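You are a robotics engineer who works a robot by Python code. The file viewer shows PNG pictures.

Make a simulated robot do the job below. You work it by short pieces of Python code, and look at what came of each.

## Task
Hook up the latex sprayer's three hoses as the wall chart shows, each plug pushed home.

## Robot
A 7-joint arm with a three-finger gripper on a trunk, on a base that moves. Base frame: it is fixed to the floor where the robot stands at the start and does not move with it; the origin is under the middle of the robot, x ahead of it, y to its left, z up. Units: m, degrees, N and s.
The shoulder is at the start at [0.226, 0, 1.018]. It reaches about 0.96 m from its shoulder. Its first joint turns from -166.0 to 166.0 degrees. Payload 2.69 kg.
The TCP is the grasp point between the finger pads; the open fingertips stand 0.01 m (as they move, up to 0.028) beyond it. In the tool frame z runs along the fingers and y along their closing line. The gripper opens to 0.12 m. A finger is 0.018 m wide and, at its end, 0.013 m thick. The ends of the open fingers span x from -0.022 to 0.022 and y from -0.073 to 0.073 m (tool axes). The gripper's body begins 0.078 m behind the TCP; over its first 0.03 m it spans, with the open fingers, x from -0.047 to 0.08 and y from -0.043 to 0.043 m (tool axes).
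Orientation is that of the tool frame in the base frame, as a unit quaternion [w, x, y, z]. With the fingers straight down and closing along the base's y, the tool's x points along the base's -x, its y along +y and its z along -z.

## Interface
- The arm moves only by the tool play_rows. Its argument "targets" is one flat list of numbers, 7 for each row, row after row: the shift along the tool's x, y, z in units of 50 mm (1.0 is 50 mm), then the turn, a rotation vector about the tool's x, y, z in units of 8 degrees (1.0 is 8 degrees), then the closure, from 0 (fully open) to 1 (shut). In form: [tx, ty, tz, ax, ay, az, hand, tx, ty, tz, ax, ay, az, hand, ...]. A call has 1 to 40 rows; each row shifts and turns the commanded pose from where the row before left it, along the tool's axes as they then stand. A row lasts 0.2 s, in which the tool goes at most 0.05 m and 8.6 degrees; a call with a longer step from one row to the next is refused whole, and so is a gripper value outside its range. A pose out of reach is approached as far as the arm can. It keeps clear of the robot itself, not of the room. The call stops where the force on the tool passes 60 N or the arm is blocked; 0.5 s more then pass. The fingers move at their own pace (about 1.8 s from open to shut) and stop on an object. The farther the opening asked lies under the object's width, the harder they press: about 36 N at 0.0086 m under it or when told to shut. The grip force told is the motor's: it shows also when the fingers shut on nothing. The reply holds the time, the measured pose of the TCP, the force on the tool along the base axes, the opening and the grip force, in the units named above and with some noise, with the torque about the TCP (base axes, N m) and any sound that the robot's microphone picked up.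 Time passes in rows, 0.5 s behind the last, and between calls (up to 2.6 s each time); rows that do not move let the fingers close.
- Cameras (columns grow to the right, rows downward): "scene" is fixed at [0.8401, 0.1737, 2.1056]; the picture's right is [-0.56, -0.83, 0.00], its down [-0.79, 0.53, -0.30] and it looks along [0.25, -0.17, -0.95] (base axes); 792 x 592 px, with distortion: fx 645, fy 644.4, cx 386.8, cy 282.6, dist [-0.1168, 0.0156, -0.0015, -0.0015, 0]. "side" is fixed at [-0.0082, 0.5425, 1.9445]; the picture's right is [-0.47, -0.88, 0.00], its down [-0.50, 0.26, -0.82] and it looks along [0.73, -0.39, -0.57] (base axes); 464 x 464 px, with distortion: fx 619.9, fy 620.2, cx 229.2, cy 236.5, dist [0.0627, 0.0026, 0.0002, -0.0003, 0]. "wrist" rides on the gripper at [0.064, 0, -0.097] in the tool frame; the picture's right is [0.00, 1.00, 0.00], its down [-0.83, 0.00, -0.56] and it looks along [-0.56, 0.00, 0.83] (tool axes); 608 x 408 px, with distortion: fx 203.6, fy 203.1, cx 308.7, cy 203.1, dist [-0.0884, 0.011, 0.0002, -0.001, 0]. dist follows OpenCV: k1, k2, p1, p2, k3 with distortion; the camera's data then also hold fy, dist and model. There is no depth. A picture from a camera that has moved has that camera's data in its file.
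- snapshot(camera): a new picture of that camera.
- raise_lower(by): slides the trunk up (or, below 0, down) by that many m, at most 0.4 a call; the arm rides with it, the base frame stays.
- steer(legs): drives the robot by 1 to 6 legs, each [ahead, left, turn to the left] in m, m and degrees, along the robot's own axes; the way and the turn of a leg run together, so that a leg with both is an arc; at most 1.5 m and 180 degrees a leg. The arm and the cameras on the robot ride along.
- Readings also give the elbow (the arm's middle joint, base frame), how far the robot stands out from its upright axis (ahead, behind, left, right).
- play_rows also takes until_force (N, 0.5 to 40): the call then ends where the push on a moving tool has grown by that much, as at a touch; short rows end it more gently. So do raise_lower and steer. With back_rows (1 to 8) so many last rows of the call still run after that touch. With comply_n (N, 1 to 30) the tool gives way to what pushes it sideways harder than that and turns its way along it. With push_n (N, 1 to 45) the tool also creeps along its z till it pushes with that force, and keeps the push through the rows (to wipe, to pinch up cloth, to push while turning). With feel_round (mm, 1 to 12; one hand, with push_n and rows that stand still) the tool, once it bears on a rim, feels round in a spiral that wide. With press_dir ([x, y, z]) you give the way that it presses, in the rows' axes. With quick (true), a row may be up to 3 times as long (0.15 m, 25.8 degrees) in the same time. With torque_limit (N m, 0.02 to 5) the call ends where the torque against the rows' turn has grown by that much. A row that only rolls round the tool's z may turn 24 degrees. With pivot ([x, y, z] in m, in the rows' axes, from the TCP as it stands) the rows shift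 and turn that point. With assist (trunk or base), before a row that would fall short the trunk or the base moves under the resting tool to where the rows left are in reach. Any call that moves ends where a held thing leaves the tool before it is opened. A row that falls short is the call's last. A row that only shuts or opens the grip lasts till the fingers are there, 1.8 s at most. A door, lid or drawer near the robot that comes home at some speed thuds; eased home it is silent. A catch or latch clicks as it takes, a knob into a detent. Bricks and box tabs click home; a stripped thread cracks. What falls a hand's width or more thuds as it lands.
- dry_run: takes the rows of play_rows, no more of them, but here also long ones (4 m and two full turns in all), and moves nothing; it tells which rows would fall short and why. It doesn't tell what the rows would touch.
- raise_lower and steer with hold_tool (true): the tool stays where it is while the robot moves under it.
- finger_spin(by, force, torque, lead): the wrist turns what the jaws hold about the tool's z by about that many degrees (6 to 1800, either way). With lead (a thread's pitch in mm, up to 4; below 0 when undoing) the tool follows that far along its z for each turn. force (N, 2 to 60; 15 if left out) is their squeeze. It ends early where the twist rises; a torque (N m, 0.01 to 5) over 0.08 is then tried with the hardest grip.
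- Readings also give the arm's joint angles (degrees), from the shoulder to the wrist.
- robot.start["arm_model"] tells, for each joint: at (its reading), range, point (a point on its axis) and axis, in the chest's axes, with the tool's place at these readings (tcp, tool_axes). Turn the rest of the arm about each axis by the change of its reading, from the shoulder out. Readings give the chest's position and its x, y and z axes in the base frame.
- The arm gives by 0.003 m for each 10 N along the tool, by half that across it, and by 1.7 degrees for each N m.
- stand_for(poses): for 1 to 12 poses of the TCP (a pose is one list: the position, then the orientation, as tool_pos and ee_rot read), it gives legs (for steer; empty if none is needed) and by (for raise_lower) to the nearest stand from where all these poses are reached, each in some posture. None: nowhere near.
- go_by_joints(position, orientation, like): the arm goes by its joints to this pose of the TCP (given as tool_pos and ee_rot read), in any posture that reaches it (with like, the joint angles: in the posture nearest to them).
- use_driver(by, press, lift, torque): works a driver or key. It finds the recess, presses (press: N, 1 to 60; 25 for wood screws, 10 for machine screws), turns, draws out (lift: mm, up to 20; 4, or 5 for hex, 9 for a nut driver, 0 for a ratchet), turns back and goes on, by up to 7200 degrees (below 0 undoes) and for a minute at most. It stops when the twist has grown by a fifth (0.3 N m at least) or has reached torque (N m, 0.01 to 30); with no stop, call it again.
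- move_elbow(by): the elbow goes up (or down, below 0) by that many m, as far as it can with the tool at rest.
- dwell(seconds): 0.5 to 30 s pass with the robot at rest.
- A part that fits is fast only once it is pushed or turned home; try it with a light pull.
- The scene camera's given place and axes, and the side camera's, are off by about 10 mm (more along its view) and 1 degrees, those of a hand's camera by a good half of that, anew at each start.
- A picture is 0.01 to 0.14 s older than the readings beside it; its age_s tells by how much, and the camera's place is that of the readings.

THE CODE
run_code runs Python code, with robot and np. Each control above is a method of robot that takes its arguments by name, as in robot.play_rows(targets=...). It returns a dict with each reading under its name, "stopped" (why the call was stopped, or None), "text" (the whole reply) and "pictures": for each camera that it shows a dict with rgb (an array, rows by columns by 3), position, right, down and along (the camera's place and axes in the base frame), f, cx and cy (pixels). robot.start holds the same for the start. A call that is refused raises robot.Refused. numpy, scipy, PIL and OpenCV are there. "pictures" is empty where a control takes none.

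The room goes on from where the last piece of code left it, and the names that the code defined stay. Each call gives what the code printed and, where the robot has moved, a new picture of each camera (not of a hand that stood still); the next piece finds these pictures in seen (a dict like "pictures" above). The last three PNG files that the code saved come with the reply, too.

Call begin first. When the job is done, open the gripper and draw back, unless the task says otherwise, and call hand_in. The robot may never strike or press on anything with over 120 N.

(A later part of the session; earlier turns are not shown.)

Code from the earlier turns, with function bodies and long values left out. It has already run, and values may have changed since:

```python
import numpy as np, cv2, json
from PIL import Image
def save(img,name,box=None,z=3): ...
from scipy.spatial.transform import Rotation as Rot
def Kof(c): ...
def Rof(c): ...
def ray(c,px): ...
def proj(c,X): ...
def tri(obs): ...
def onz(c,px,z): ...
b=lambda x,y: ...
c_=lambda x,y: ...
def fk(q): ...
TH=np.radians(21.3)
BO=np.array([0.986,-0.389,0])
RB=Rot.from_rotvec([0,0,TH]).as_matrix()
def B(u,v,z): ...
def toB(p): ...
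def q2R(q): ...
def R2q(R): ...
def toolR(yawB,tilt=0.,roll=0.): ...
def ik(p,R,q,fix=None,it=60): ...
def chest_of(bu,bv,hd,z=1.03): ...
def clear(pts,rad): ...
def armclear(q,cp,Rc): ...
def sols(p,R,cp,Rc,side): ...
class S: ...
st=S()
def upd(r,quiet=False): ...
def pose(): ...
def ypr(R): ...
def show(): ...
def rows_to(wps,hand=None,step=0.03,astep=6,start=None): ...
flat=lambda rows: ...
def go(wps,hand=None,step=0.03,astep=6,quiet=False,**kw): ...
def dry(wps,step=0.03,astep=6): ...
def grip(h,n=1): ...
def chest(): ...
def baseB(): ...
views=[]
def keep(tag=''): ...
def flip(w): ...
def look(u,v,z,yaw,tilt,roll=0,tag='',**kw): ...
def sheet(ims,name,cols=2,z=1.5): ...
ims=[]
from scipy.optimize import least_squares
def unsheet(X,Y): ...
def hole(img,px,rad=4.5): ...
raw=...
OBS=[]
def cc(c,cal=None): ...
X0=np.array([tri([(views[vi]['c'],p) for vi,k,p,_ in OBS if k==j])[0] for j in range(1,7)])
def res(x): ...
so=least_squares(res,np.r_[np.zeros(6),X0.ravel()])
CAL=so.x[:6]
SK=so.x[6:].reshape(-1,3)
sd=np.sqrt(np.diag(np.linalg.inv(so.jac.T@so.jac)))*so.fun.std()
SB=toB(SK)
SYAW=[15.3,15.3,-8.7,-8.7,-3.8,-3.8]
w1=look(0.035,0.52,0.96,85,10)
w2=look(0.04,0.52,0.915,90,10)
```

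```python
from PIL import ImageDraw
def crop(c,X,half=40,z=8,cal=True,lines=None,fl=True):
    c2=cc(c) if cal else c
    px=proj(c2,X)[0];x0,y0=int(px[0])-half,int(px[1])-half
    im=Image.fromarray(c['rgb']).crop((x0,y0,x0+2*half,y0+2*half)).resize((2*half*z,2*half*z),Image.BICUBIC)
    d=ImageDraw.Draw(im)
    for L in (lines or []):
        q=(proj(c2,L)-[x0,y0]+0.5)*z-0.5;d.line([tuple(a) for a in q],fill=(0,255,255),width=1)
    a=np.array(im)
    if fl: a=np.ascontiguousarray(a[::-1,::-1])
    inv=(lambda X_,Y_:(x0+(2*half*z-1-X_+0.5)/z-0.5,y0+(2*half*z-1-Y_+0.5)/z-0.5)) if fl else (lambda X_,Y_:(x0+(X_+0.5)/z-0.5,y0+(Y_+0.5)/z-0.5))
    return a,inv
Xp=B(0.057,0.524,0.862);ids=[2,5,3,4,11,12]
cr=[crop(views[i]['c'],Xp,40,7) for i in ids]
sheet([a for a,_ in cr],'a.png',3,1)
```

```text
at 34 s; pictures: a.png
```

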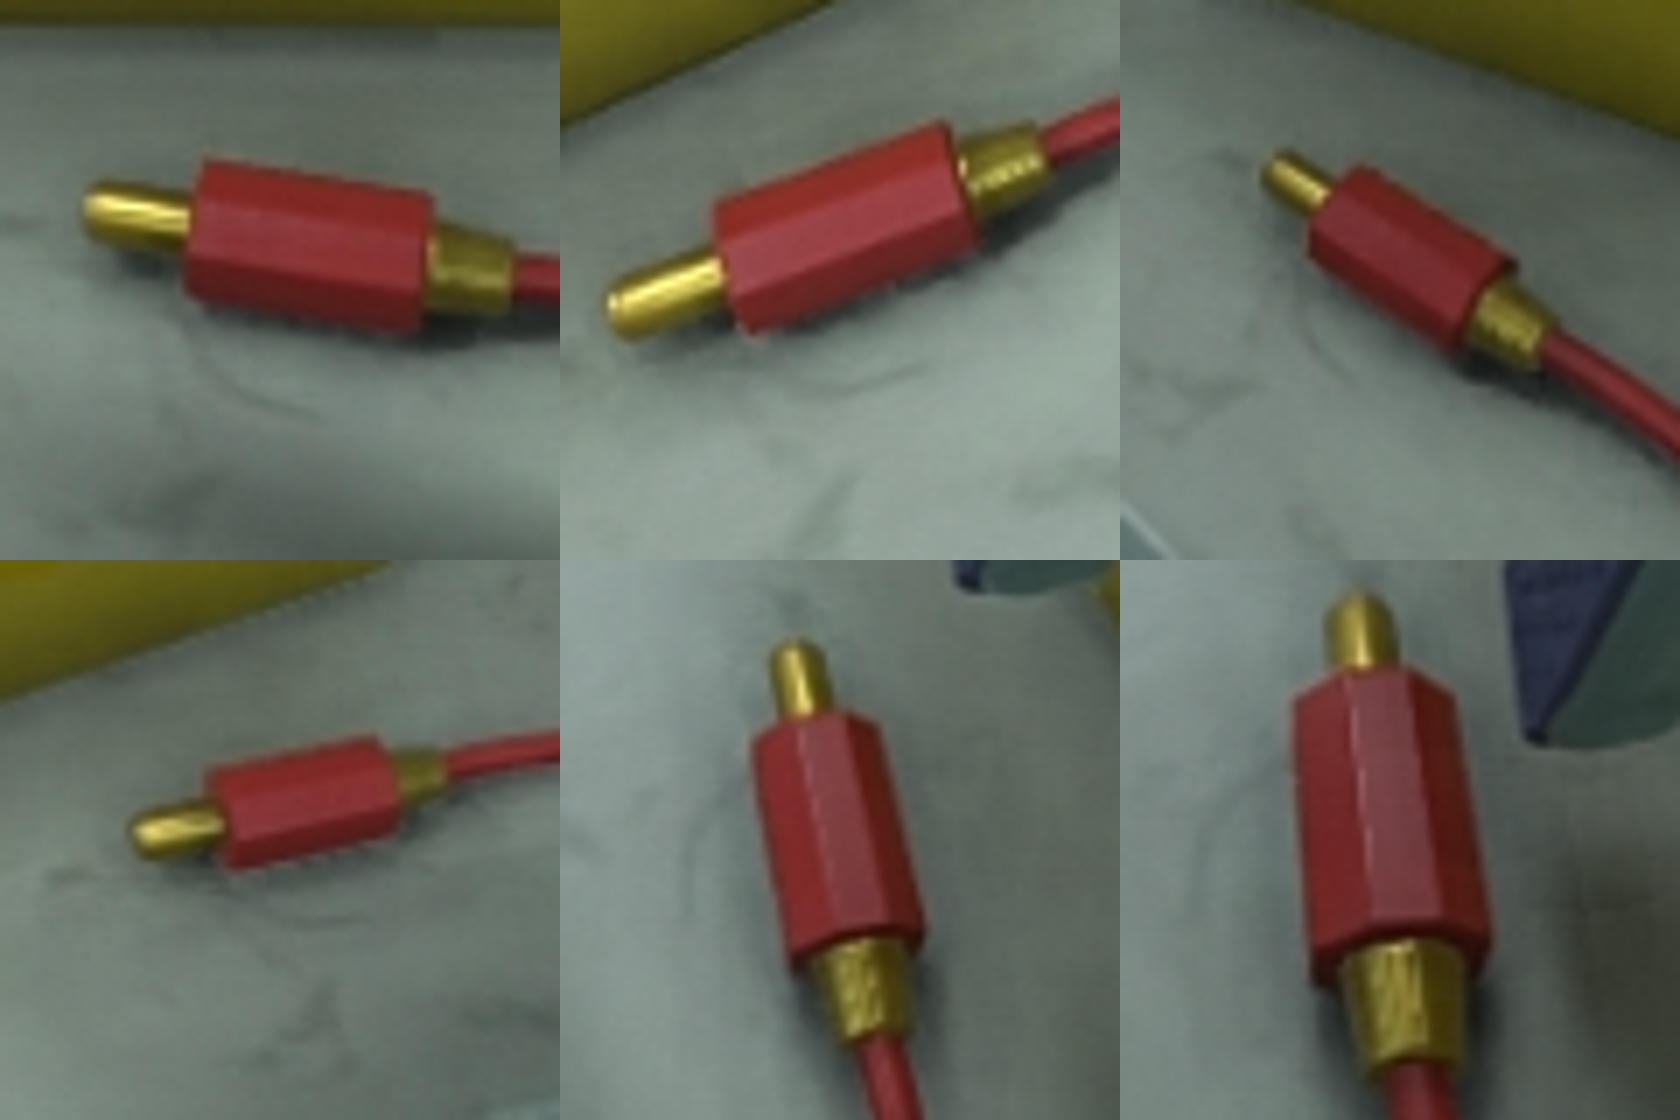

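```python
def T6(d,cr=cr,ids=ids,n=560):
    return tri([(cc(views[ids[j]]['c']),cr[j][1](X%n,Y%n)) for j,(X,Y) in d.items()])
pp={'tip':{0:(80,210),1:(612,308),2:(1267,163),3:(132,836),4:(793,645),5:(1357,602)},'fer':{0:(513,277),1:(1042,148),2:(1548,345),3:(447,768),4:(882,1036),5:(1422,1072)},
'tFR':{0:(205,160),1:(716,202),3:(207,775),4:(842,712),5:(1405,668)},'tBR':{0:(432,195),1:(940,120),3:(375,735),4:(890,920),5:(1440,920)},'tBL':{4:(835,925),5:(1368,925),1:(952,160)},'tFL':{4:(795,718),5:(1340,672),1:(722,247)}}
Q={}
for k,d in pp.items():
    X,e=T6(d);Q[k]=toB(X);print(k,toB(X),np.round(e,4))
# bench height from box bottom corners
def TS(d): 
    X,e=tri([(cc(views[vi]['c']),unsheet(*p)) for vi,p in d.items()]);return toB(X),np.round(e,4)
print('reg bl',TS({1:(426,350),2:(1299,335),3:(451,928),4:(1280,963),5:(141,458)}))
print('reg br',TS({1:(565,351),2:(1475,335),3:(597,976),4:(1409,918),7:(361,869)}))
print('reg tl',TS({1:(420,250),2:(1278,180),3:(452,811),4:(1249,834)}))
print('reg tr',TS({1:(588,251),2:(1504,181),3:(643,844),4:(1420,807)}))
print('pot bl',TS({5:(388,351),6:(1269,327),7:(415,890),8:(1241,968)}))
print('pot br',TS({5:(511,331),6:(1437,326),7:(540,936),8:(1383,941)}))
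print('head bl',TS({5:(549,297),9:(422,1563),10:(1320,1543),8:(1474,886)}))
print('head br',TS({9:(588,1562),10:(1441,1524),7:(783,986)}))
print('bench fl',TS({1:(267,403),3:(315,917),4:(1094,1107)}))
print('bench fr',TS({4:(1817,917),5:(742,303),9:(832,1705),10:(1564,1604)}))
```

```text
tip [0.0547 0.548  0.8706] [0.0008 0.001  0.0009 0.0005 0.0005 0.0003]
fer [0.0564 0.4953 0.8707] [0.0006 0.0003 0.0004 0.0009 0.0004 0.0002]
tFR [0.0586 0.5338 0.8775] [0.0004 0.001  0.0014 0.0006 0.0007]
tBR [0.059  0.5062 0.8784] [0.0001 0.0004 0.0006 0.0002 0.0006]
tBL [0.0524 0.5058 0.878 ] [0.0004 0.0003 0.0001]
tFL [0.0516 0.5326 0.878 ] [0.0005 0.0004 0.0002]
reg bl (array([0.0931, 0.5994, 0.8614]), array([0.0014, 0.001 , 0.0008, 0.0005, 0.0006]))
reg br (array([0.1199, 0.4743, 0.8671]), array([0.0019, 0.0018, 0.003 , 0.003 , 0.0019]))
reg tl (array([0.0929, 0.6001, 0.9696]), array([0.0024, 0.0006, 0.0011, 0.0019]))
reg tr (array([0.1213, 0.4771, 0.9708]), array([0.0018, 0.001 , 0.0037, 0.0013]))
pot bl (array([0.1219, 0.4207, 0.8649]), array([0.002 , 0.004 , 0.0063, 0.0024]))
pot br (array([0.1096, 0.2953, 0.8592]), array([0.0047, 0.0027, 0.0016, 0.002 ]))
head bl (array([0.1375, 0.2086, 0.8633]), array([0.0013, 0.0012, 0.0017, 0.0008]))
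head br (array([0.1296, 0.0767, 0.8619]), array([0.0015, 0.0054, 0.0044]))
bench fl (array([0.0078, 0.718 , 0.8517]), array([0.0028, 0.0044, 0.0019]))
bench fr (array([-0.0021,  0.0072,  0.8627]), array([0.0031, 0.0032, 0.0017, 0.002 ]))
at 34 s; pictures: none, as the robot has not moved
```

```python
print('gaugeL',TS({1:(466,203),2:(1340,129),3:(511,774),4:(1287,778)}))
print('gaugeR',TS({1:(546,203),2:(1441,129),3:(601,788),4:(1369,768)}))
# nominal camera in the tool frame
ct=np.mean([v['R'].T@(v['c']['position']-v['p']) for v in views],0);Rt=np.mean([v['R'].T@Rof(v['c']) for v in views],0);U,_,Vt=np.linalg.svd(Rt);Rt=U@Vt
print(ct,Rt)
def toolcam():
    d={k:v for k,v in views[-1]['c'].items() if k!='rgb'};d['position']=ct;d['right'],d['down'],d['along']=Rt.T;return cc(d)
un25=lambda X,Y:(607-((X+0.5)/2.5-0.5),407-((Y+0.5)/2.5-0.5))
def onplane(c,px,ax,val):
    o,d=ray(c,px);return o+d*(val-o[ax])/d[ax]
TC=toolcam()
for nm,px,x in [('thumb far',(849,545),-0.009),('thumb near',(856,605),0.009),('f1 far',(642,505),-0.022),('f1 near',(635,560),-0.004),('f2 far',(632,592),0.004),('f2 near',(622,660),0.022),('open thumb far',(997,512),-0.009),('open thumb near',(1016,570),0.009),('open f1 far',(501,462),-0.022),('open f2 near',(455,625),0.022)]:
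    print(nm,onplane(TC,un25(*px),0,x))
r=go([(B(0.03,0.51,0.92),toolR(90,0))],hand=0.85)
grip(0.85)
r=go([(B(0.03,0.51,0.902),toolR(90,0))],step=0.01)
r=go([(B(0.03,0.51,0.880),toolR(90,0))],step=0.001,until_force=2.5)
r=upd(robot.dwell(seconds=1))
w=keep('touch');save(flip(w),'a.png',None,2.5)
```

```text
gaugeL (array([0.1247, 0.5729, 0.9953]), array([0.0009, 0.001 , 0.0013, 0.0005]))
gaugeR (array([0.1371, 0.5137, 0.9959]), array([0.0008, 0.0016, 0.0002, 0.0008]))
[ 0.0653  0.0003 -0.0965] [[ 0.0052 -0.8313 -0.5558]
 [ 1.      0.0044  0.0027]
 [ 0.0002 -0.5558  0.8313]]
thumb far [-0.009  -0.0264  0.0249]
thumb near [ 0.009  -0.0258  0.0227]
f1 far [-0.022   0.0301  0.0251]
f1 near [-0.004   0.0296  0.024 ]
f2 far [0.004  0.0299 0.0263]
f2 near [0.022  0.0299 0.025 ]
open thumb far [-0.009 -0.06   0.009]
open thumb near [ 0.009  -0.0576  0.0046]
open f1 far [-0.022   0.0628  0.0056]
open f2 near [0.022  0.06   0.0038]
t35 B [0.0292 0.5108 0.9206] ypr [90.1 -0.1 -0.3] F [-0.2  0.3 -0.5] T [0.   0.   0.01] w 0.0179 g 0.4 q [-60.7, 107.9, 80.3, 113.3, 70.1, 91.3, 35.2] elb [-0.21  0.79  1.14] stop None
   > joints allow a turn about the tool's z of: [140.0, -210.0]
t35 B [0.0293 0.511  0.9204] ypr [90.2 -0.  -0.2] F [ 0.3 -0.2 -0.5] T [-0.01  0.01  0.  ] w 0.0179 g 0.0 q [-60.7, 107.9, 80.3, 113.2, 70.1, 91.3, 35.3] elb [-0.21  0.79  1.14] stop None
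   > mean force: [-0.3, -0.12, 0.0]
   > joints allow a turn about the tool's z of: [140.0, -210.0]
t36 B [0.03   0.5095 0.9016] ypr [90.2 -0.2  0.1] F [ 0.6 -0.  -0.7] T [ 0.03 -0.01  0.  ] w 0.0179 g 0.1 q [-60.3, 106.5, 82.3, 113.9, 71.6, 90.0, 34.8] elb [-0.21  0.79  1.12] stop None
   > joints allow a turn about the tool's z of: [140.0, -210.0]
t40 B [0.0292 0.5096 0.888 ] ypr [90.1  0.  -0.3] F [ 0.2 -0.3  0.6] T [0.   0.   0.03] w 0.0179 g 0.0 q [-60.3, 105.8, 83.8, 115.2, 73.4, 88.7, 34.0] elb [-0.2   0.79  1.12] stop stopped in row 17: the force on the tool changed by as much as was asked; the commanded pose now lies on the row's line, as far along as the tool got
   > joints allow a turn about the tool's z of: [140.0, -210.0]
   > stopped in row 17: the force on the tool changed by as much as was asked; the commanded pose now lies on the row's line, as far along as the tool got
t41 B [0.0285 0.5081 0.8884] ypr [90.1  0.  -0.3] F [-0.  -0.1 -0.5] T [0.   0.01 0.  ] w 0.0179 g 0.0 q [-60.3, 105.8, 83.8, 115.3, 73.4, 88.6, 33.8] elb [-0.2   0.79  1.12] stop None
   > mean force: [-0.01, -0.09, 0.04]
at 41 s; pictures: scene, wrist, side, a.png
```

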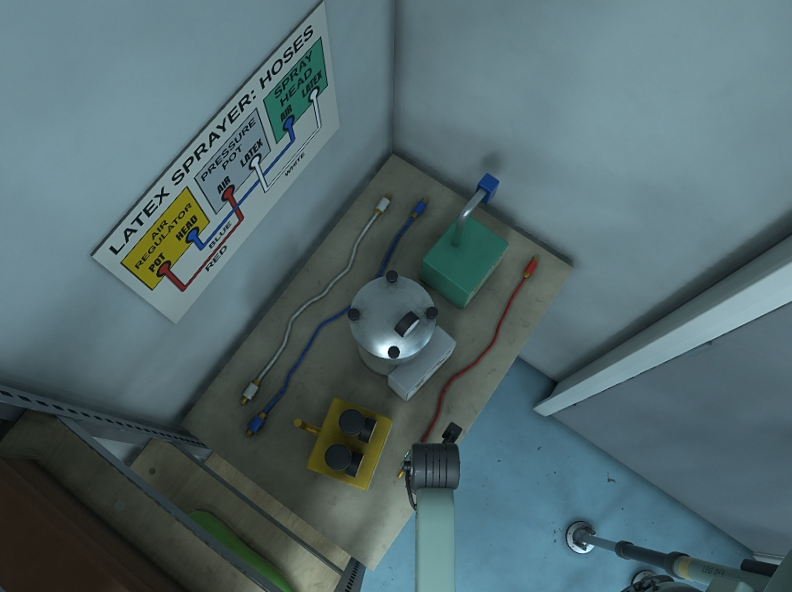

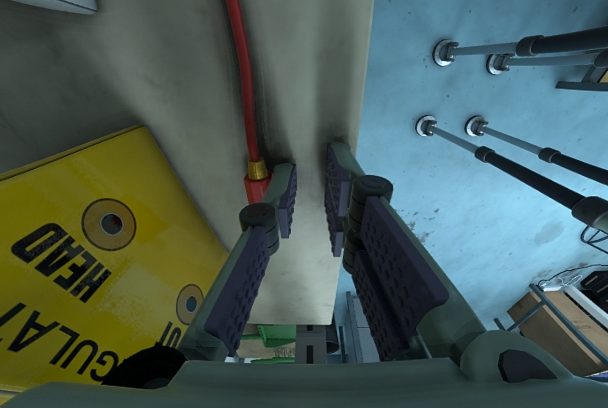

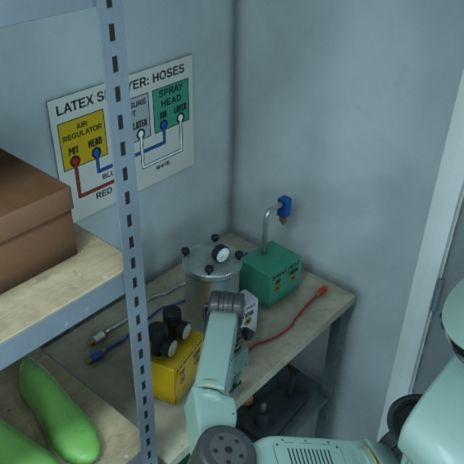

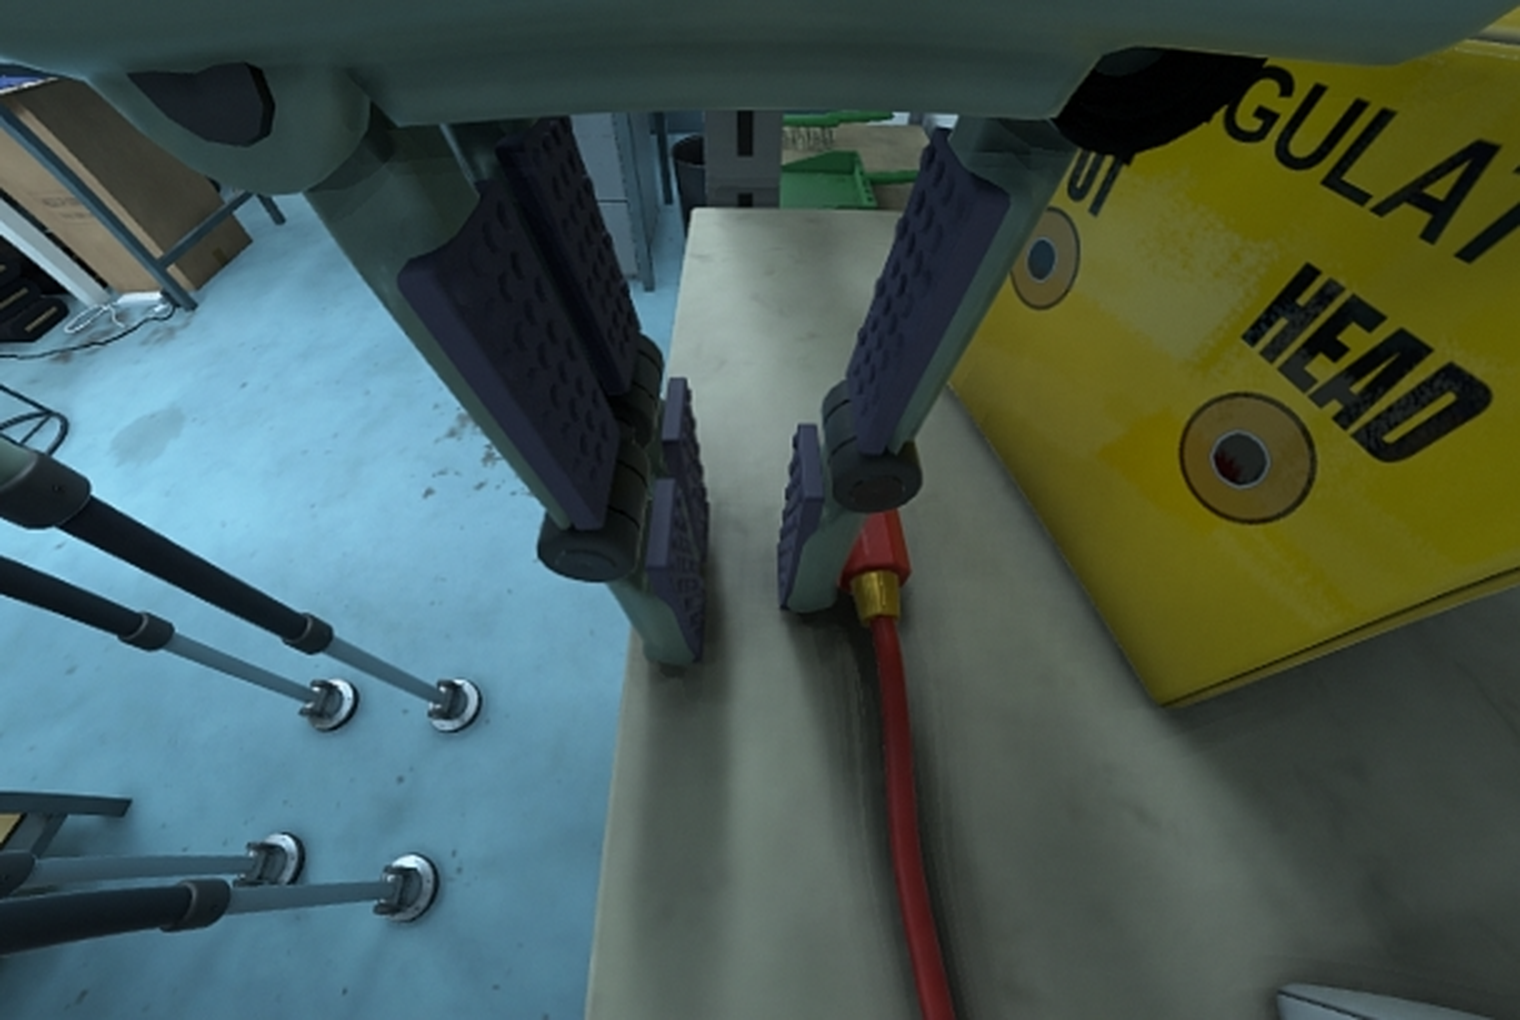

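```python
ZP=0.8703
def plug_lines(F,a,up=np.array([0,0,1.])):
    "F: centre of body front, a: unit axis toward the tip"
    sdv=np.cross(up,a);sdv/=np.linalg.norm(sdv);u2=np.cross(a,sdv)
    ring=lambda d,r,n,off=0:np.array([F+a*d+r*(np.cos(t)*sdv+np.sin(t)*u2) for t in np.linspace(0,2*np.pi,n+1)+off])
    r8=0.008/np.cos(np.pi/8);A=ring(0,r8,8,np.pi/8);Bk=ring(-0.028,r8,8,np.pi/8)
    return [A,Bk]+[np.array([A[i],Bk[i]]) for i in range(4)]+[ring(0.013,0.0037,12),ring(-0.038,0.0045,12),np.array([F+a*0.015,F-a*0.038])]
def dirB(yaw,pitch=0):
    a=TH+np.radians(yaw);p=np.radians(pitch);return np.array([np.cos(a)*np.cos(p),np.sin(a)*np.cos(p),np.sin(p)])
r=go([(B(0.029,0.508,0.93),toolR(90,0))],step=0.015)
r=go([(B(0.05,0.508,0.93),toolR(91,4,-3))],hand=0.68)
grip(0.68)
w=keep('red1')
F=B(0.0551,0.534,ZP);a=dirB(91.8)
a1,inv=crop(w,F-a*0.012,50,8,lines=plug_lines(F,a));a2,_=crop(w,F-a*0.012,50,8)
sheet([a1,a2],'a.png',2,1)
print(toB(BO+pose()[1][:,2]))
```

```text
t42 B [0.0284 0.5103 0.9301] ypr [89.9  0.1  0.1] F [-0.4 -0.5  0.2] T [-0.03 -0.01  0.03] w 0.0179 g 0.1 q [-60.3, 108.4, 79.5, 112.6, 69.0, 92.2, 35.4] elb [-0.21  0.78  1.14] stop None
   > joints allow a turn about the tool's z of: [140.0, -210.0]
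t43 B [0.0505 0.5059 0.9304] ypr [91.1  4.  -2.7] F [ 0.2 -0.4  0.8] T [ 0.01  0.02 -0.02] w 0.0383 g 0.0 q [-56.8, 110.5, 81.7, 110.4, 72.4, 92.1, 33.4] elb [-0.19  0.77  1.15] stop None
   > joints allow a turn about the tool's z of: [140.0, -210.0]
t43 B [0.0503 0.506  0.9304] ypr [91.1  4.  -2.9] F [-0.2  0.1  0.4] T [-0.01 -0.01  0.02] w 0.0383 g 0.0 q [-56.8, 110.5, 81.7, 110.5, 72.4, 92.1, 33.4] elb [-0.19  0.77  1.15] stop None
   > mean force: [0.12, 0.31, -0.1]
   > joints allow a turn about the tool's z of: [140.0, -210.0]
[ 0.0483  0.0704 -0.9964]
at 43 s; pictures: scene, wrist, side, a.png
```

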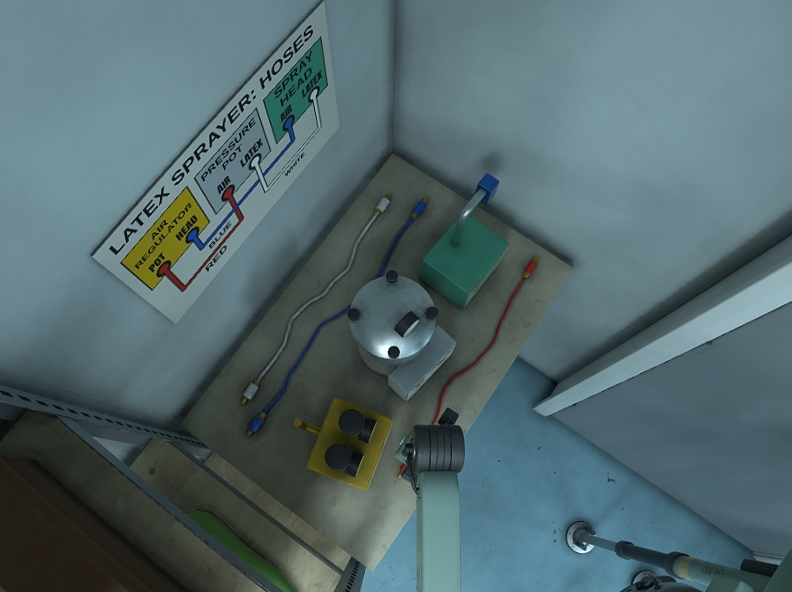

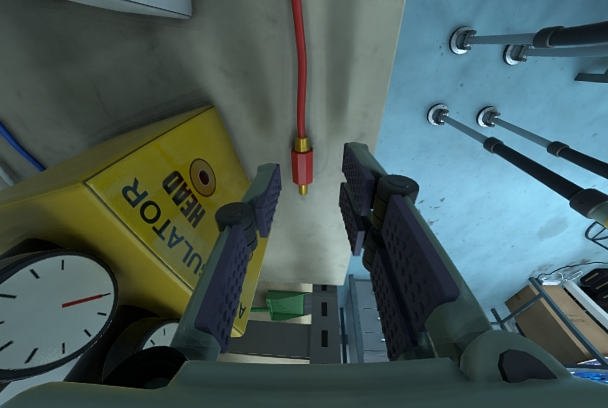

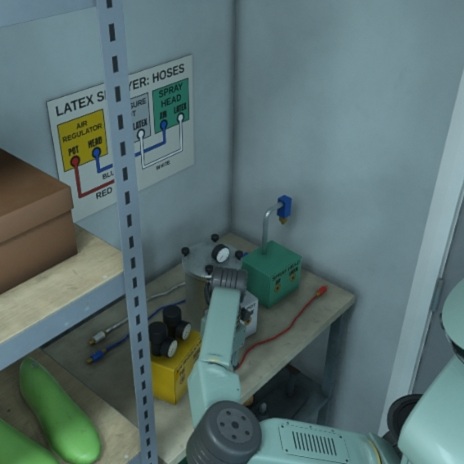

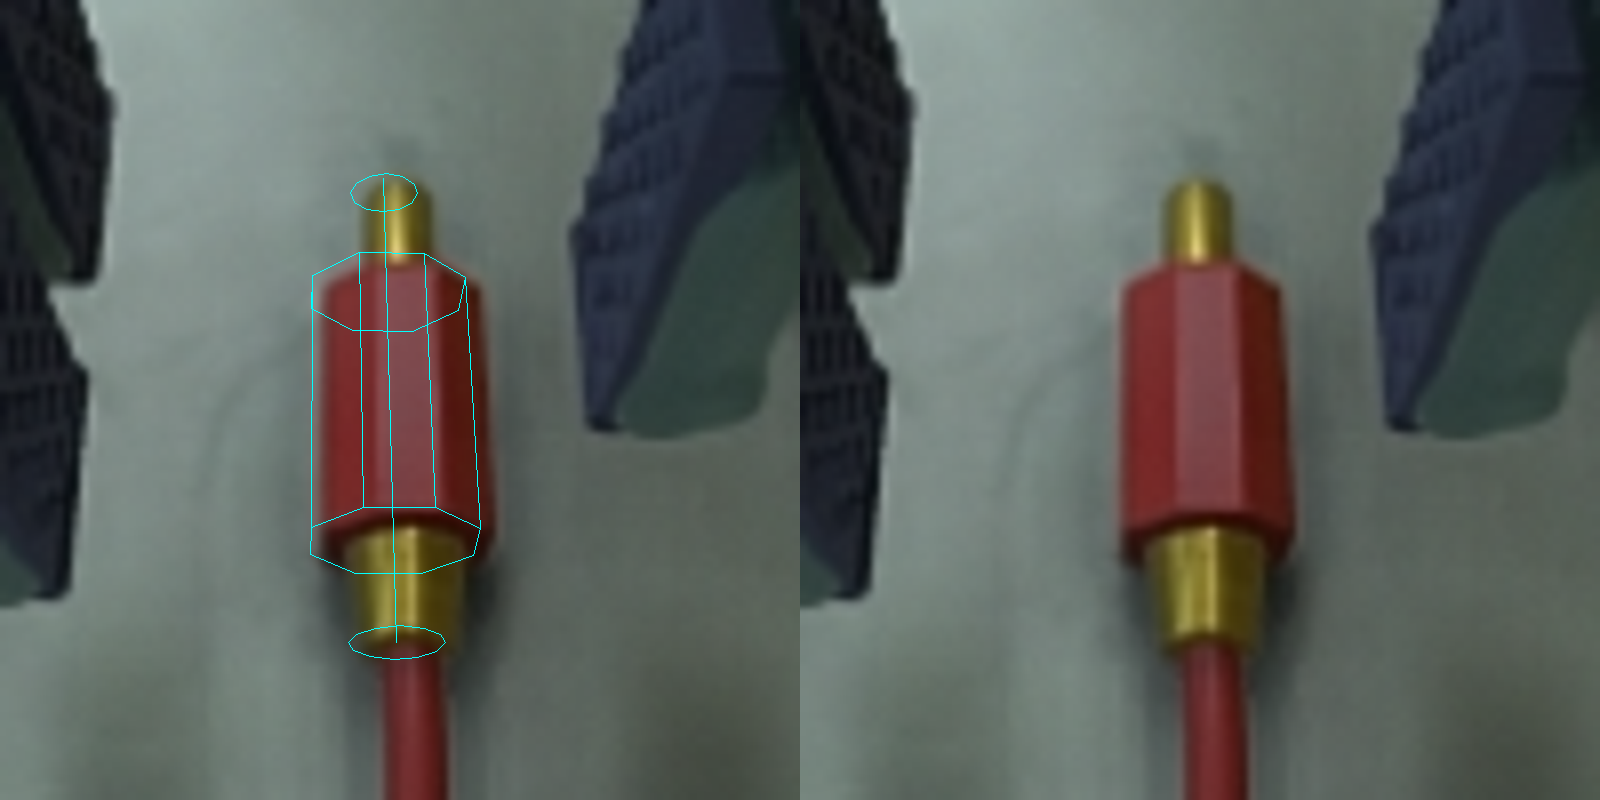

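```python
def settle(p,R,tol=0.0006,n=2,**kw):
    "correct small pose errors using averaged readings"
    for i in range(n):
        pm,Rm=avgpose()
        e=p-pm;rv=Rot.from_matrix(Rm.T@R).as_rotvec()
        if np.linalg.norm(e)<tol and np.degrees(np.linalg.norm(rv))<0.4: break
        upd(robot.play_rows(targets=list(map(float,Rm.T@e/0.05))+list(map(float,np.degrees(rv)/8))+[st.hand],**kw),True)
    return avgpose()
def avgpose(n=3):
    ps=[];Rs=[]
    for i in range(n):
        upd(robot.dwell(seconds=0.5),True);p,R=pose();ps.append(p);Rs.append(R)
    R=Rot.from_matrix(Rs).mean().as_matrix();p=np.mean(ps,0)
    st.r=dict(st.r);st.r['tool_pos']=list(p);st.r['ee_rot']=R2q(R)
    return p,R
def grasp_pose(F,yaw,tilt=3,roll=0,xf=-0.023,z=0.8905):
    R=toolR(yaw,tilt,roll)
    # F = p + R@[xf,0,zz], p_z=z
    zz=(F[2]-z-R[2,0]*xf)/R[2,2]
    return F-R@np.array([xf,0,zz]),R,zz
F=B(0.0564,0.533,ZP)
pg,Rg,zz=grasp_pose(F,91.8,3,-2,z=0.891);print(toB(pg),zz)
go([(pg+[0,0,0.02],Rg)],step=0.01,hand=0.72)
settle(pg+[0,0,0.02],Rg);show()
go([(pg,Rg)],step=0.003,until_force=4)
avgpose();show()
w=keep('pre');a1,_=crop(w,F-a*0.012,60,7,lines=plug_lines(F,a))
sheet([a1],'a.png',1,1)
```

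```text
[0.0564 0.5089 0.891 ] 0.02194642136832013
t44 B [0.057  0.5085 0.9109] ypr [91.7  3.1 -2.2] F [ 0.1 -1.2  0.9] T [-0.02 -0.02  0.05] w 0.0331 g 0.0 q [-56.5, 108.7, 83.8, 109.8, 73.8, 90.7, 33.8] elb [-0.19  0.77  1.14] stop None
   > joints allow a turn about the tool's z of: [140.0, -210.0]
t50 B [0.0561 0.5081 0.9121] ypr [91.6  2.9 -1.8] F [ 0.1  0.1 -0.1] T [ 0.   -0.02 -0.02] w 0.0331 g 0.1 q [-56.5, 108.6, 83.6, 109.6, 73.4, 90.9, 34.0] elb [-0.18  0.77  1.14] stop None
   > mean force: [0.18, -0.16, -0.3]
t52 B [0.0579 0.5087 0.8918] ypr [91.6  3.1 -2.2] F [-0.4 -0.1  0.1] T [-0.01 -0.03 -0.01] w 0.0331 g 0.0 q [-56.3, 107.4, 85.7, 110.7, 75.8, 89.1, 33.3] elb [-0.18  0.77  1.13] stop None
   > joints allow a turn about the tool's z of: [140.0, -210.0]
t53 B [0.058  0.5089 0.8922] ypr [91.6  3.1 -2.2] F [0.8 0.3 0.8] T [ 0.   -0.02 -0.01] w 0.0331 g 0.0 q [-56.4, 107.4, 85.7, 110.7, 75.7, 89.1, 33.3] elb [-0.18  0.77  1.13] stop None
   > mean force: [0.25, 0.02, 0.24]
at 53 s; pictures: scene, wrist, side, a.png
```

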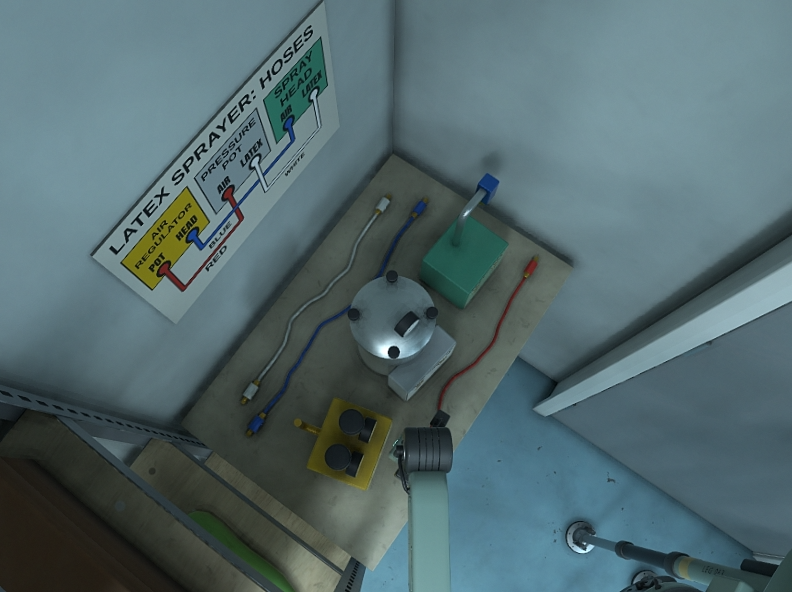

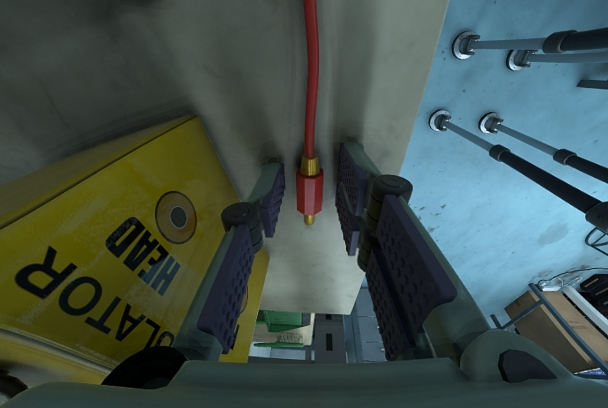

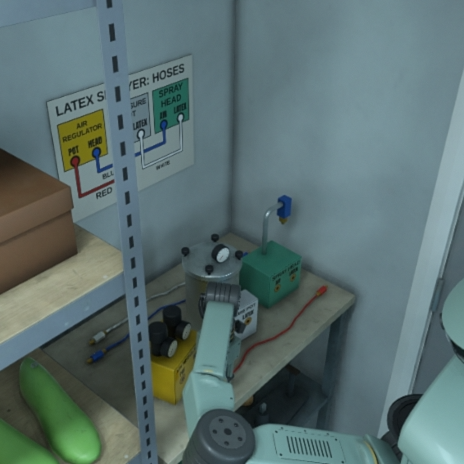

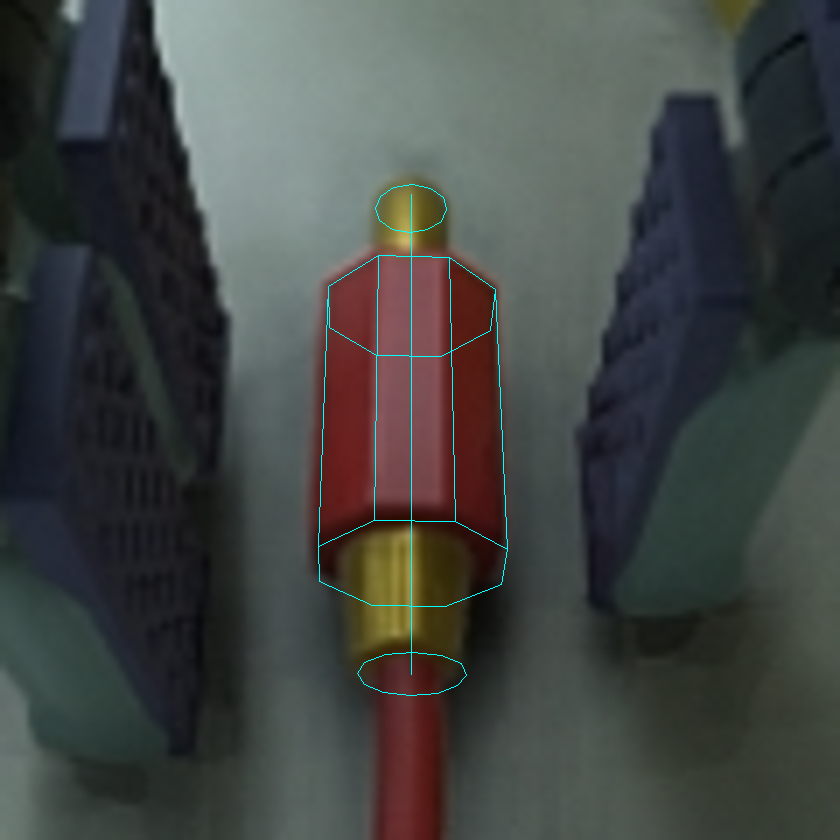

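```python
def rel(dB=(0,0,0),n=1,hand=None,quiet=False,**kw):
    p,R=pose();d=R.T@(RB@np.array(dB,float))/n
    if hand is not None: st.hand=hand
    return upd(robot.play_rows(targets=(list(map(float,d/0.05))+[0,0,0,st.hand])*n,**kw),quiet)
rel((-0.0005,0,-0.001))
grip(0.84);grip(1.0,2)
w=keep('closed');a1,_=crop(w,F-a*0.012,60,7,lines=plug_lines(F,a))
rel((-0.01,0,0.04),4)
avgpose();show()
w=keep('lift');p,R=pose();a2,inv=crop(w,p+R@[-0.011,0,0.021],60,7)
sheet([a1,a2],'a.png',2,1)
```

```text
t54 B [0.0575 0.5091 0.89  ] ypr [91.6  3.1 -2.2] F [-0.2 -0.2  0.6] T [-0.04  0.04  0.  ] w 0.0331 g 0.2 q [-56.5, 107.3, 85.8, 110.9, 75.8, 89.0, 33.3] elb [-0.19  0.77  1.13] stop None
   > joints allow a turn about the tool's z of: [140.0, -210.0]
t54 B [0.0575 0.5091 0.89  ] ypr [91.6  3.1 -2.2] F [0.3 0.6 0.3] T [-0.01 -0.02  0.  ] w 0.0192 g 0.2 q [-56.5, 107.3, 85.8, 110.9, 75.8, 89.0, 33.3] elb [-0.19  0.77  1.13] stop None
   > mean force: [0.1, 0.16, -0.11]
   > joints allow a turn about the tool's z of: [140.0, -210.0]
t56 B [0.0575 0.5092 0.8899] ypr [91.6  3.1 -2.2] F [ 0.7 -0.3 -0.2] T [-0.03  0.01  0.01] w 0.0167 g 36.1 q [-56.5, 107.3, 85.8, 110.9, 75.8, 89.0, 33.3] elb [-0.19  0.77  1.13] stop None
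   > mean force: [-0.11, -0.13, 0.01]
   > joints allow a turn about the tool's z of: [140.0, -210.0]
t57 B [0.0467 0.5103 0.9308] ypr [91.7  2.9 -2.2] F [ 0.6 -0.1 -0.3] T [0. 0. 0.] w 0.0167 g 35.8 q [-57.9, 110.0, 81.3, 110.8, 71.8, 91.9, 33.6] elb [-0.19  0.77  1.15] stop None
   > joints allow a turn about the tool's z of: [140.0, -210.0]
t58 B [0.0467 0.5102 0.9305] ypr [91.6  3.2 -2.1] F [-0.2 -0.  -0.2] T [-0.01  0.    0.02] w 0.0167 g 35.6 q [-57.9, 110.0, 81.4, 110.8, 71.8, 91.9, 33.6] elb [-0.2   0.77  1.15] stop None
   > mean force: [-0.03, 0.02, 0.05]
at 58 s; pictures: scene, wrist, side, a.png
```

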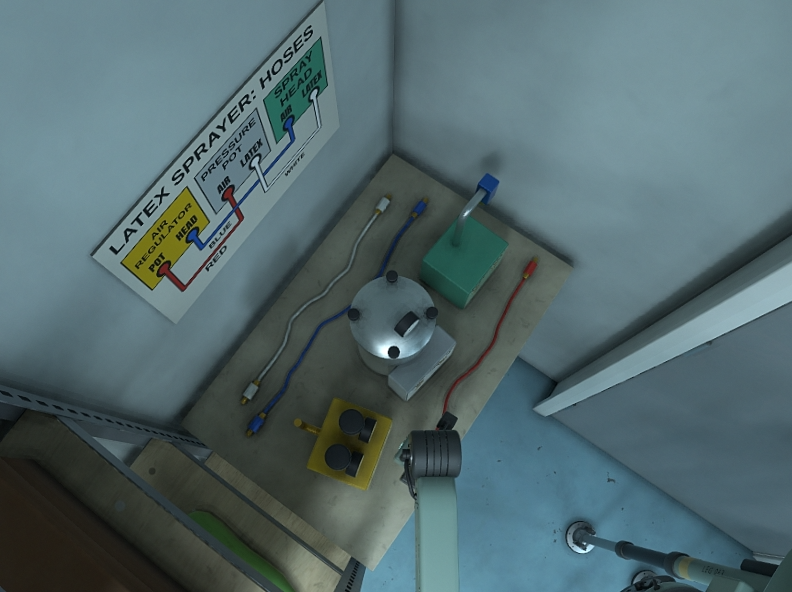

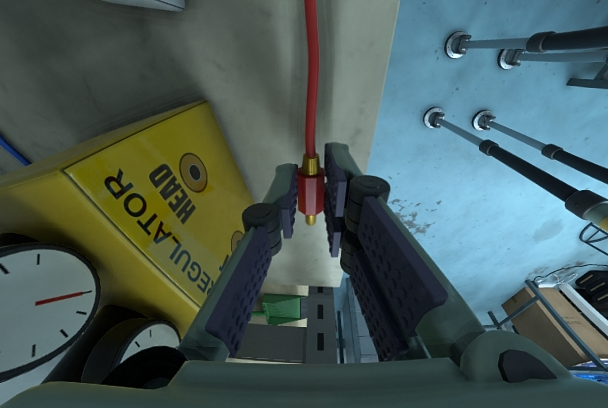

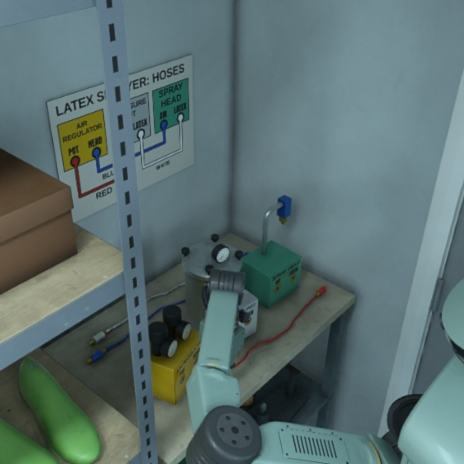

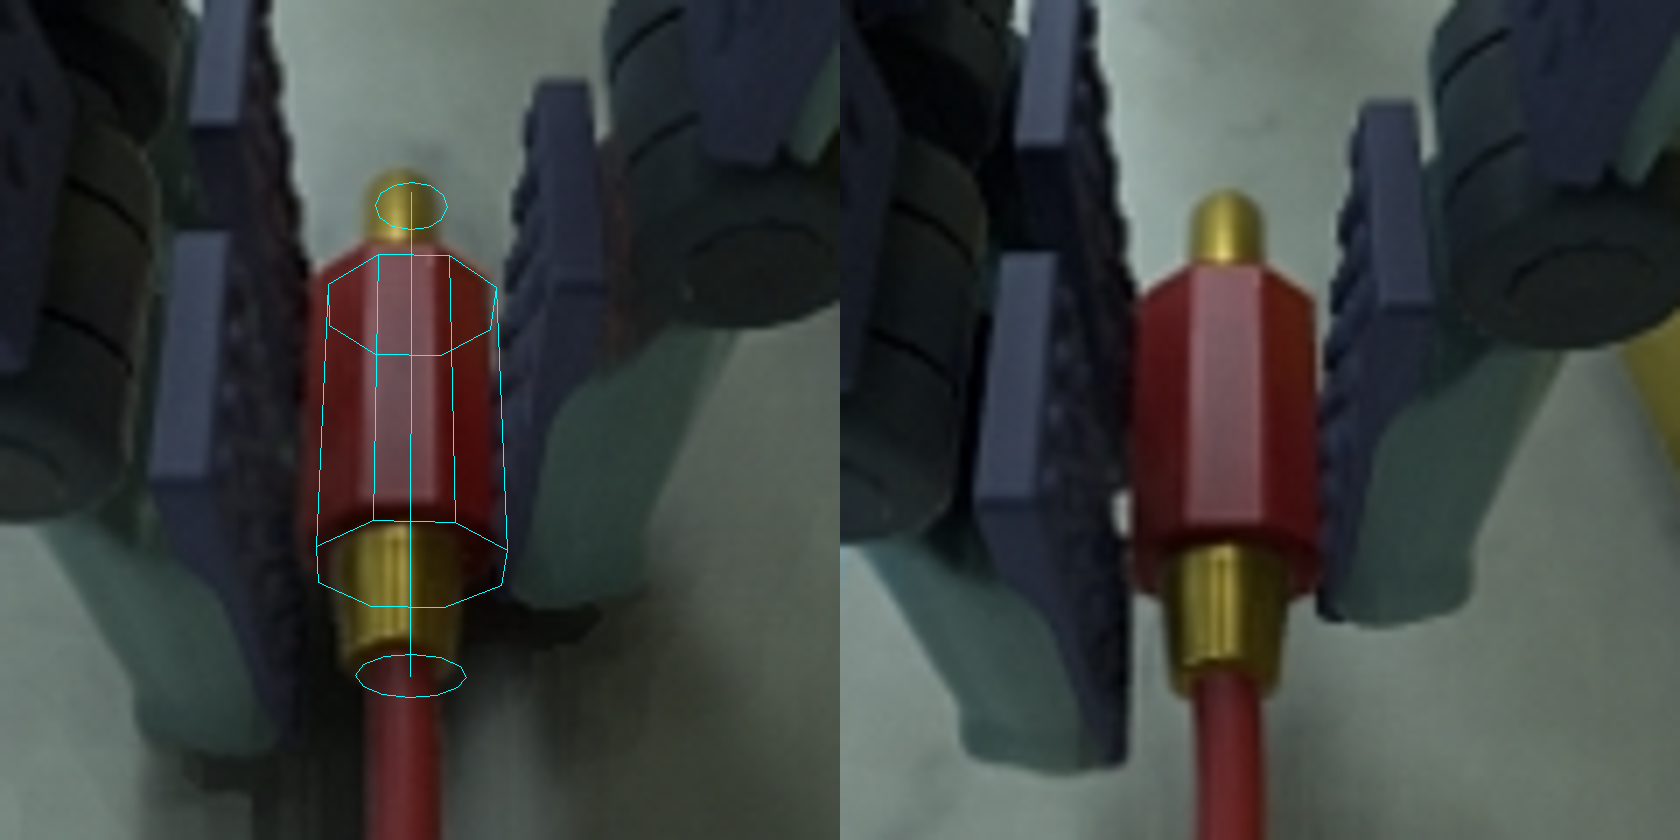

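```python
TC=toolcam()
def to_tool(c,X):
    "world point -> tool frame, through the picture's own camera pose"
    return ct+Rt@(Rof(c).T@(np.array(X)-c['position']))
def from_tool(c,x): return c['position']+Rof(c)@(Rt.T@(np.array(x)-ct))
def handview(c,lines=None,half=60,z=7):
    d=dict(TC);d['rgb']=c['rgb'];return crop(d,np.array([-0.011,0,0.021]),half,z,cal=False,lines=lines)
def fit_bench(c,inv,front,back,tip,fer):
    "picks in a crop: top face front/back edge centres, tip centre, ferrule end centre"
    c2=cc(c)
    Pf=onz(c2,inv(*front),ZP+0.0083);Pb=onz(c2,inv(*back),ZP+0.0083);Pt=onz(c2,inv(*tip),ZP);Pe=onz(c2,inv(*fer),ZP)
    a=Pt-Pe;a/=np.linalg.norm(a);m=(Pt+Pe)/2
    F=m+a*(((Pf-m)@a+(Pb-m)@a+0.028)/2)
    print('F',toB(F),'yaw',np.degrees(np.arctan2(a[1],a[0]))-21.3,'len',(Pf-Pb)@a)
    return F,a
wc=views[-2]['c'];_,inv=crop(wc,F-a*0.012,60,7)
F1,a1_=fit_bench(wc,inv,(402,243),(402,503),(401,195),(401,662))
def set_inhand(c,F,a):
    st.Ft=to_tool(c,F);st.at=(to_tool(c,F+a*0.05)-st.Ft)/0.05;st.at/=np.linalg.norm(st.at);print('in hand',st.Ft,st.at)
set_inhand(wc,F1,a1_)
def hl(): return plug_lines(st.Ft,st.at,np.array([0,0,-1.]))
def ins_pose(k,gap,roll=0,off=(0,0),dyaw=0,dpitch=0):
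    "tool pose with the body's front `gap` before socket k (1..6); off=(left,up)"
    a=dirB(SYAW[k-1]+dyaw,dpitch);l=np.cross([0,0,1.],a);l/=np.linalg.norm(l);u=np.cross(a,l)
    lt=np.cross([0,0,-1.],st.at);lt/=np.linalg.norm(lt);ut=np.cross(st.at,lt)
    R=Rot.from_rotvec(a*np.radians(roll)).as_matrix()@np.array([a,l,u]).T@np.array([st.at,lt,ut])
    Fw=SK[k-1]-dirB(SYAW[k-1])*gap+l*off[0]+u*off[1]
    return Fw-R@st.Ft,R
pi_,Ri=ins_pose(1,0.035);print(toB(pi_),ypr(Ri))
go([(B(0.035,0.52,0.955),toolR(80,3)),(B(0.03,0.545,0.955),toolR(20,3)),(pi_,Ri)],step=0.012,astep=5)
avgpose();show()
w=keep('s1pre')
def sockcheck(k,w,plot=True):
    "where the socket is, seen from the plug's axis"
    c2=cc(w);n=dirB(SYAW[k-1]);px0=proj(c2,SK[k-1])[0]
    px,rr=hole(w['rgb'],px0,8);o,d=ray(c2,px);X=o+d*((SK[k-1]-o)@n)/(d@n)
    Fw=from_tool(w,st.Ft);aw=(from_tool(w,st.Ft+st.at*0.05)-Fw)/0.05;tip=Fw+aw*0.015
    l=np.cross([0,0,1.],n)
    print('px pred',px0,'seen',np.round(px,1),'r',round(rr,1),'| seen-model',toB(X)-SB[k-1])
    print('tip->seen socket: ahead %.4f left %.4f up %.4f'%((X-tip)@n,(X-tip)@l,(X-tip)[2]),'| model: left %.4f up %.4f'%((SK[k-1]-tip)@l,(SK[k-1]-tip)[2]),'| yaw err %.1f pitch %.1f'%(np.degrees(aw@l),np.degrees(aw[2])))
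    return X,tip
sockcheck(1,w)
sheet([handview(w,hl(),70,6)[0],handview(w,None,70,6)[0]],'a.png',2,1)
```

```text
F [0.0555 0.5342 0.8703] yaw 92.0568114741291 len 0.027583277141378915
in hand [-0.0215  0.0018  0.0221] [-0.9986  0.0064  0.0534]
[0.042  0.551  0.9379] (np.float64(14.933771679321154), np.float64(3.0596461432684556), np.float64(0.019575799696945773))
t62 B [0.0415 0.5515 0.9356] ypr [15.5  2.6 -0. ] F [-0.2  0.3  0.5] T [ 0.02  0.02 -0.03] w 0.0167 g 36.4 q [-63.5, 102.5, 75.5, 111.4, 75.4, 97.3, 113.9] elb [-0.22  0.8   1.11] stop None
   > joints allow a turn about the tool's z of: [60.0, -290.0]
t64 B [0.0412 0.5514 0.9358] ypr [15.3  3.  -0. ] F [-0.4 -0.5 -0.9] T [-0.01  0.01  0.03] w 0.0167 g 35.8 q [-63.6, 102.6, 75.5, 111.7, 75.6, 97.3, 113.7] elb [-0.22  0.8   1.11] stop None
   > mean force: [0.04, -0.06, 0.13]
px pred [309.2704 244.2815] seen [309.3 244.7] r 4.8 | seen-model [ 0.     -0.      0.0004]
tip->seen socket: ahead 0.0204 left -0.0006 up 0.0023 | model: left -0.0006 up 0.0018 | yaw err 0.4 pitch 0.1
at 64 s; pictures: scene, wrist, side, a.png
```

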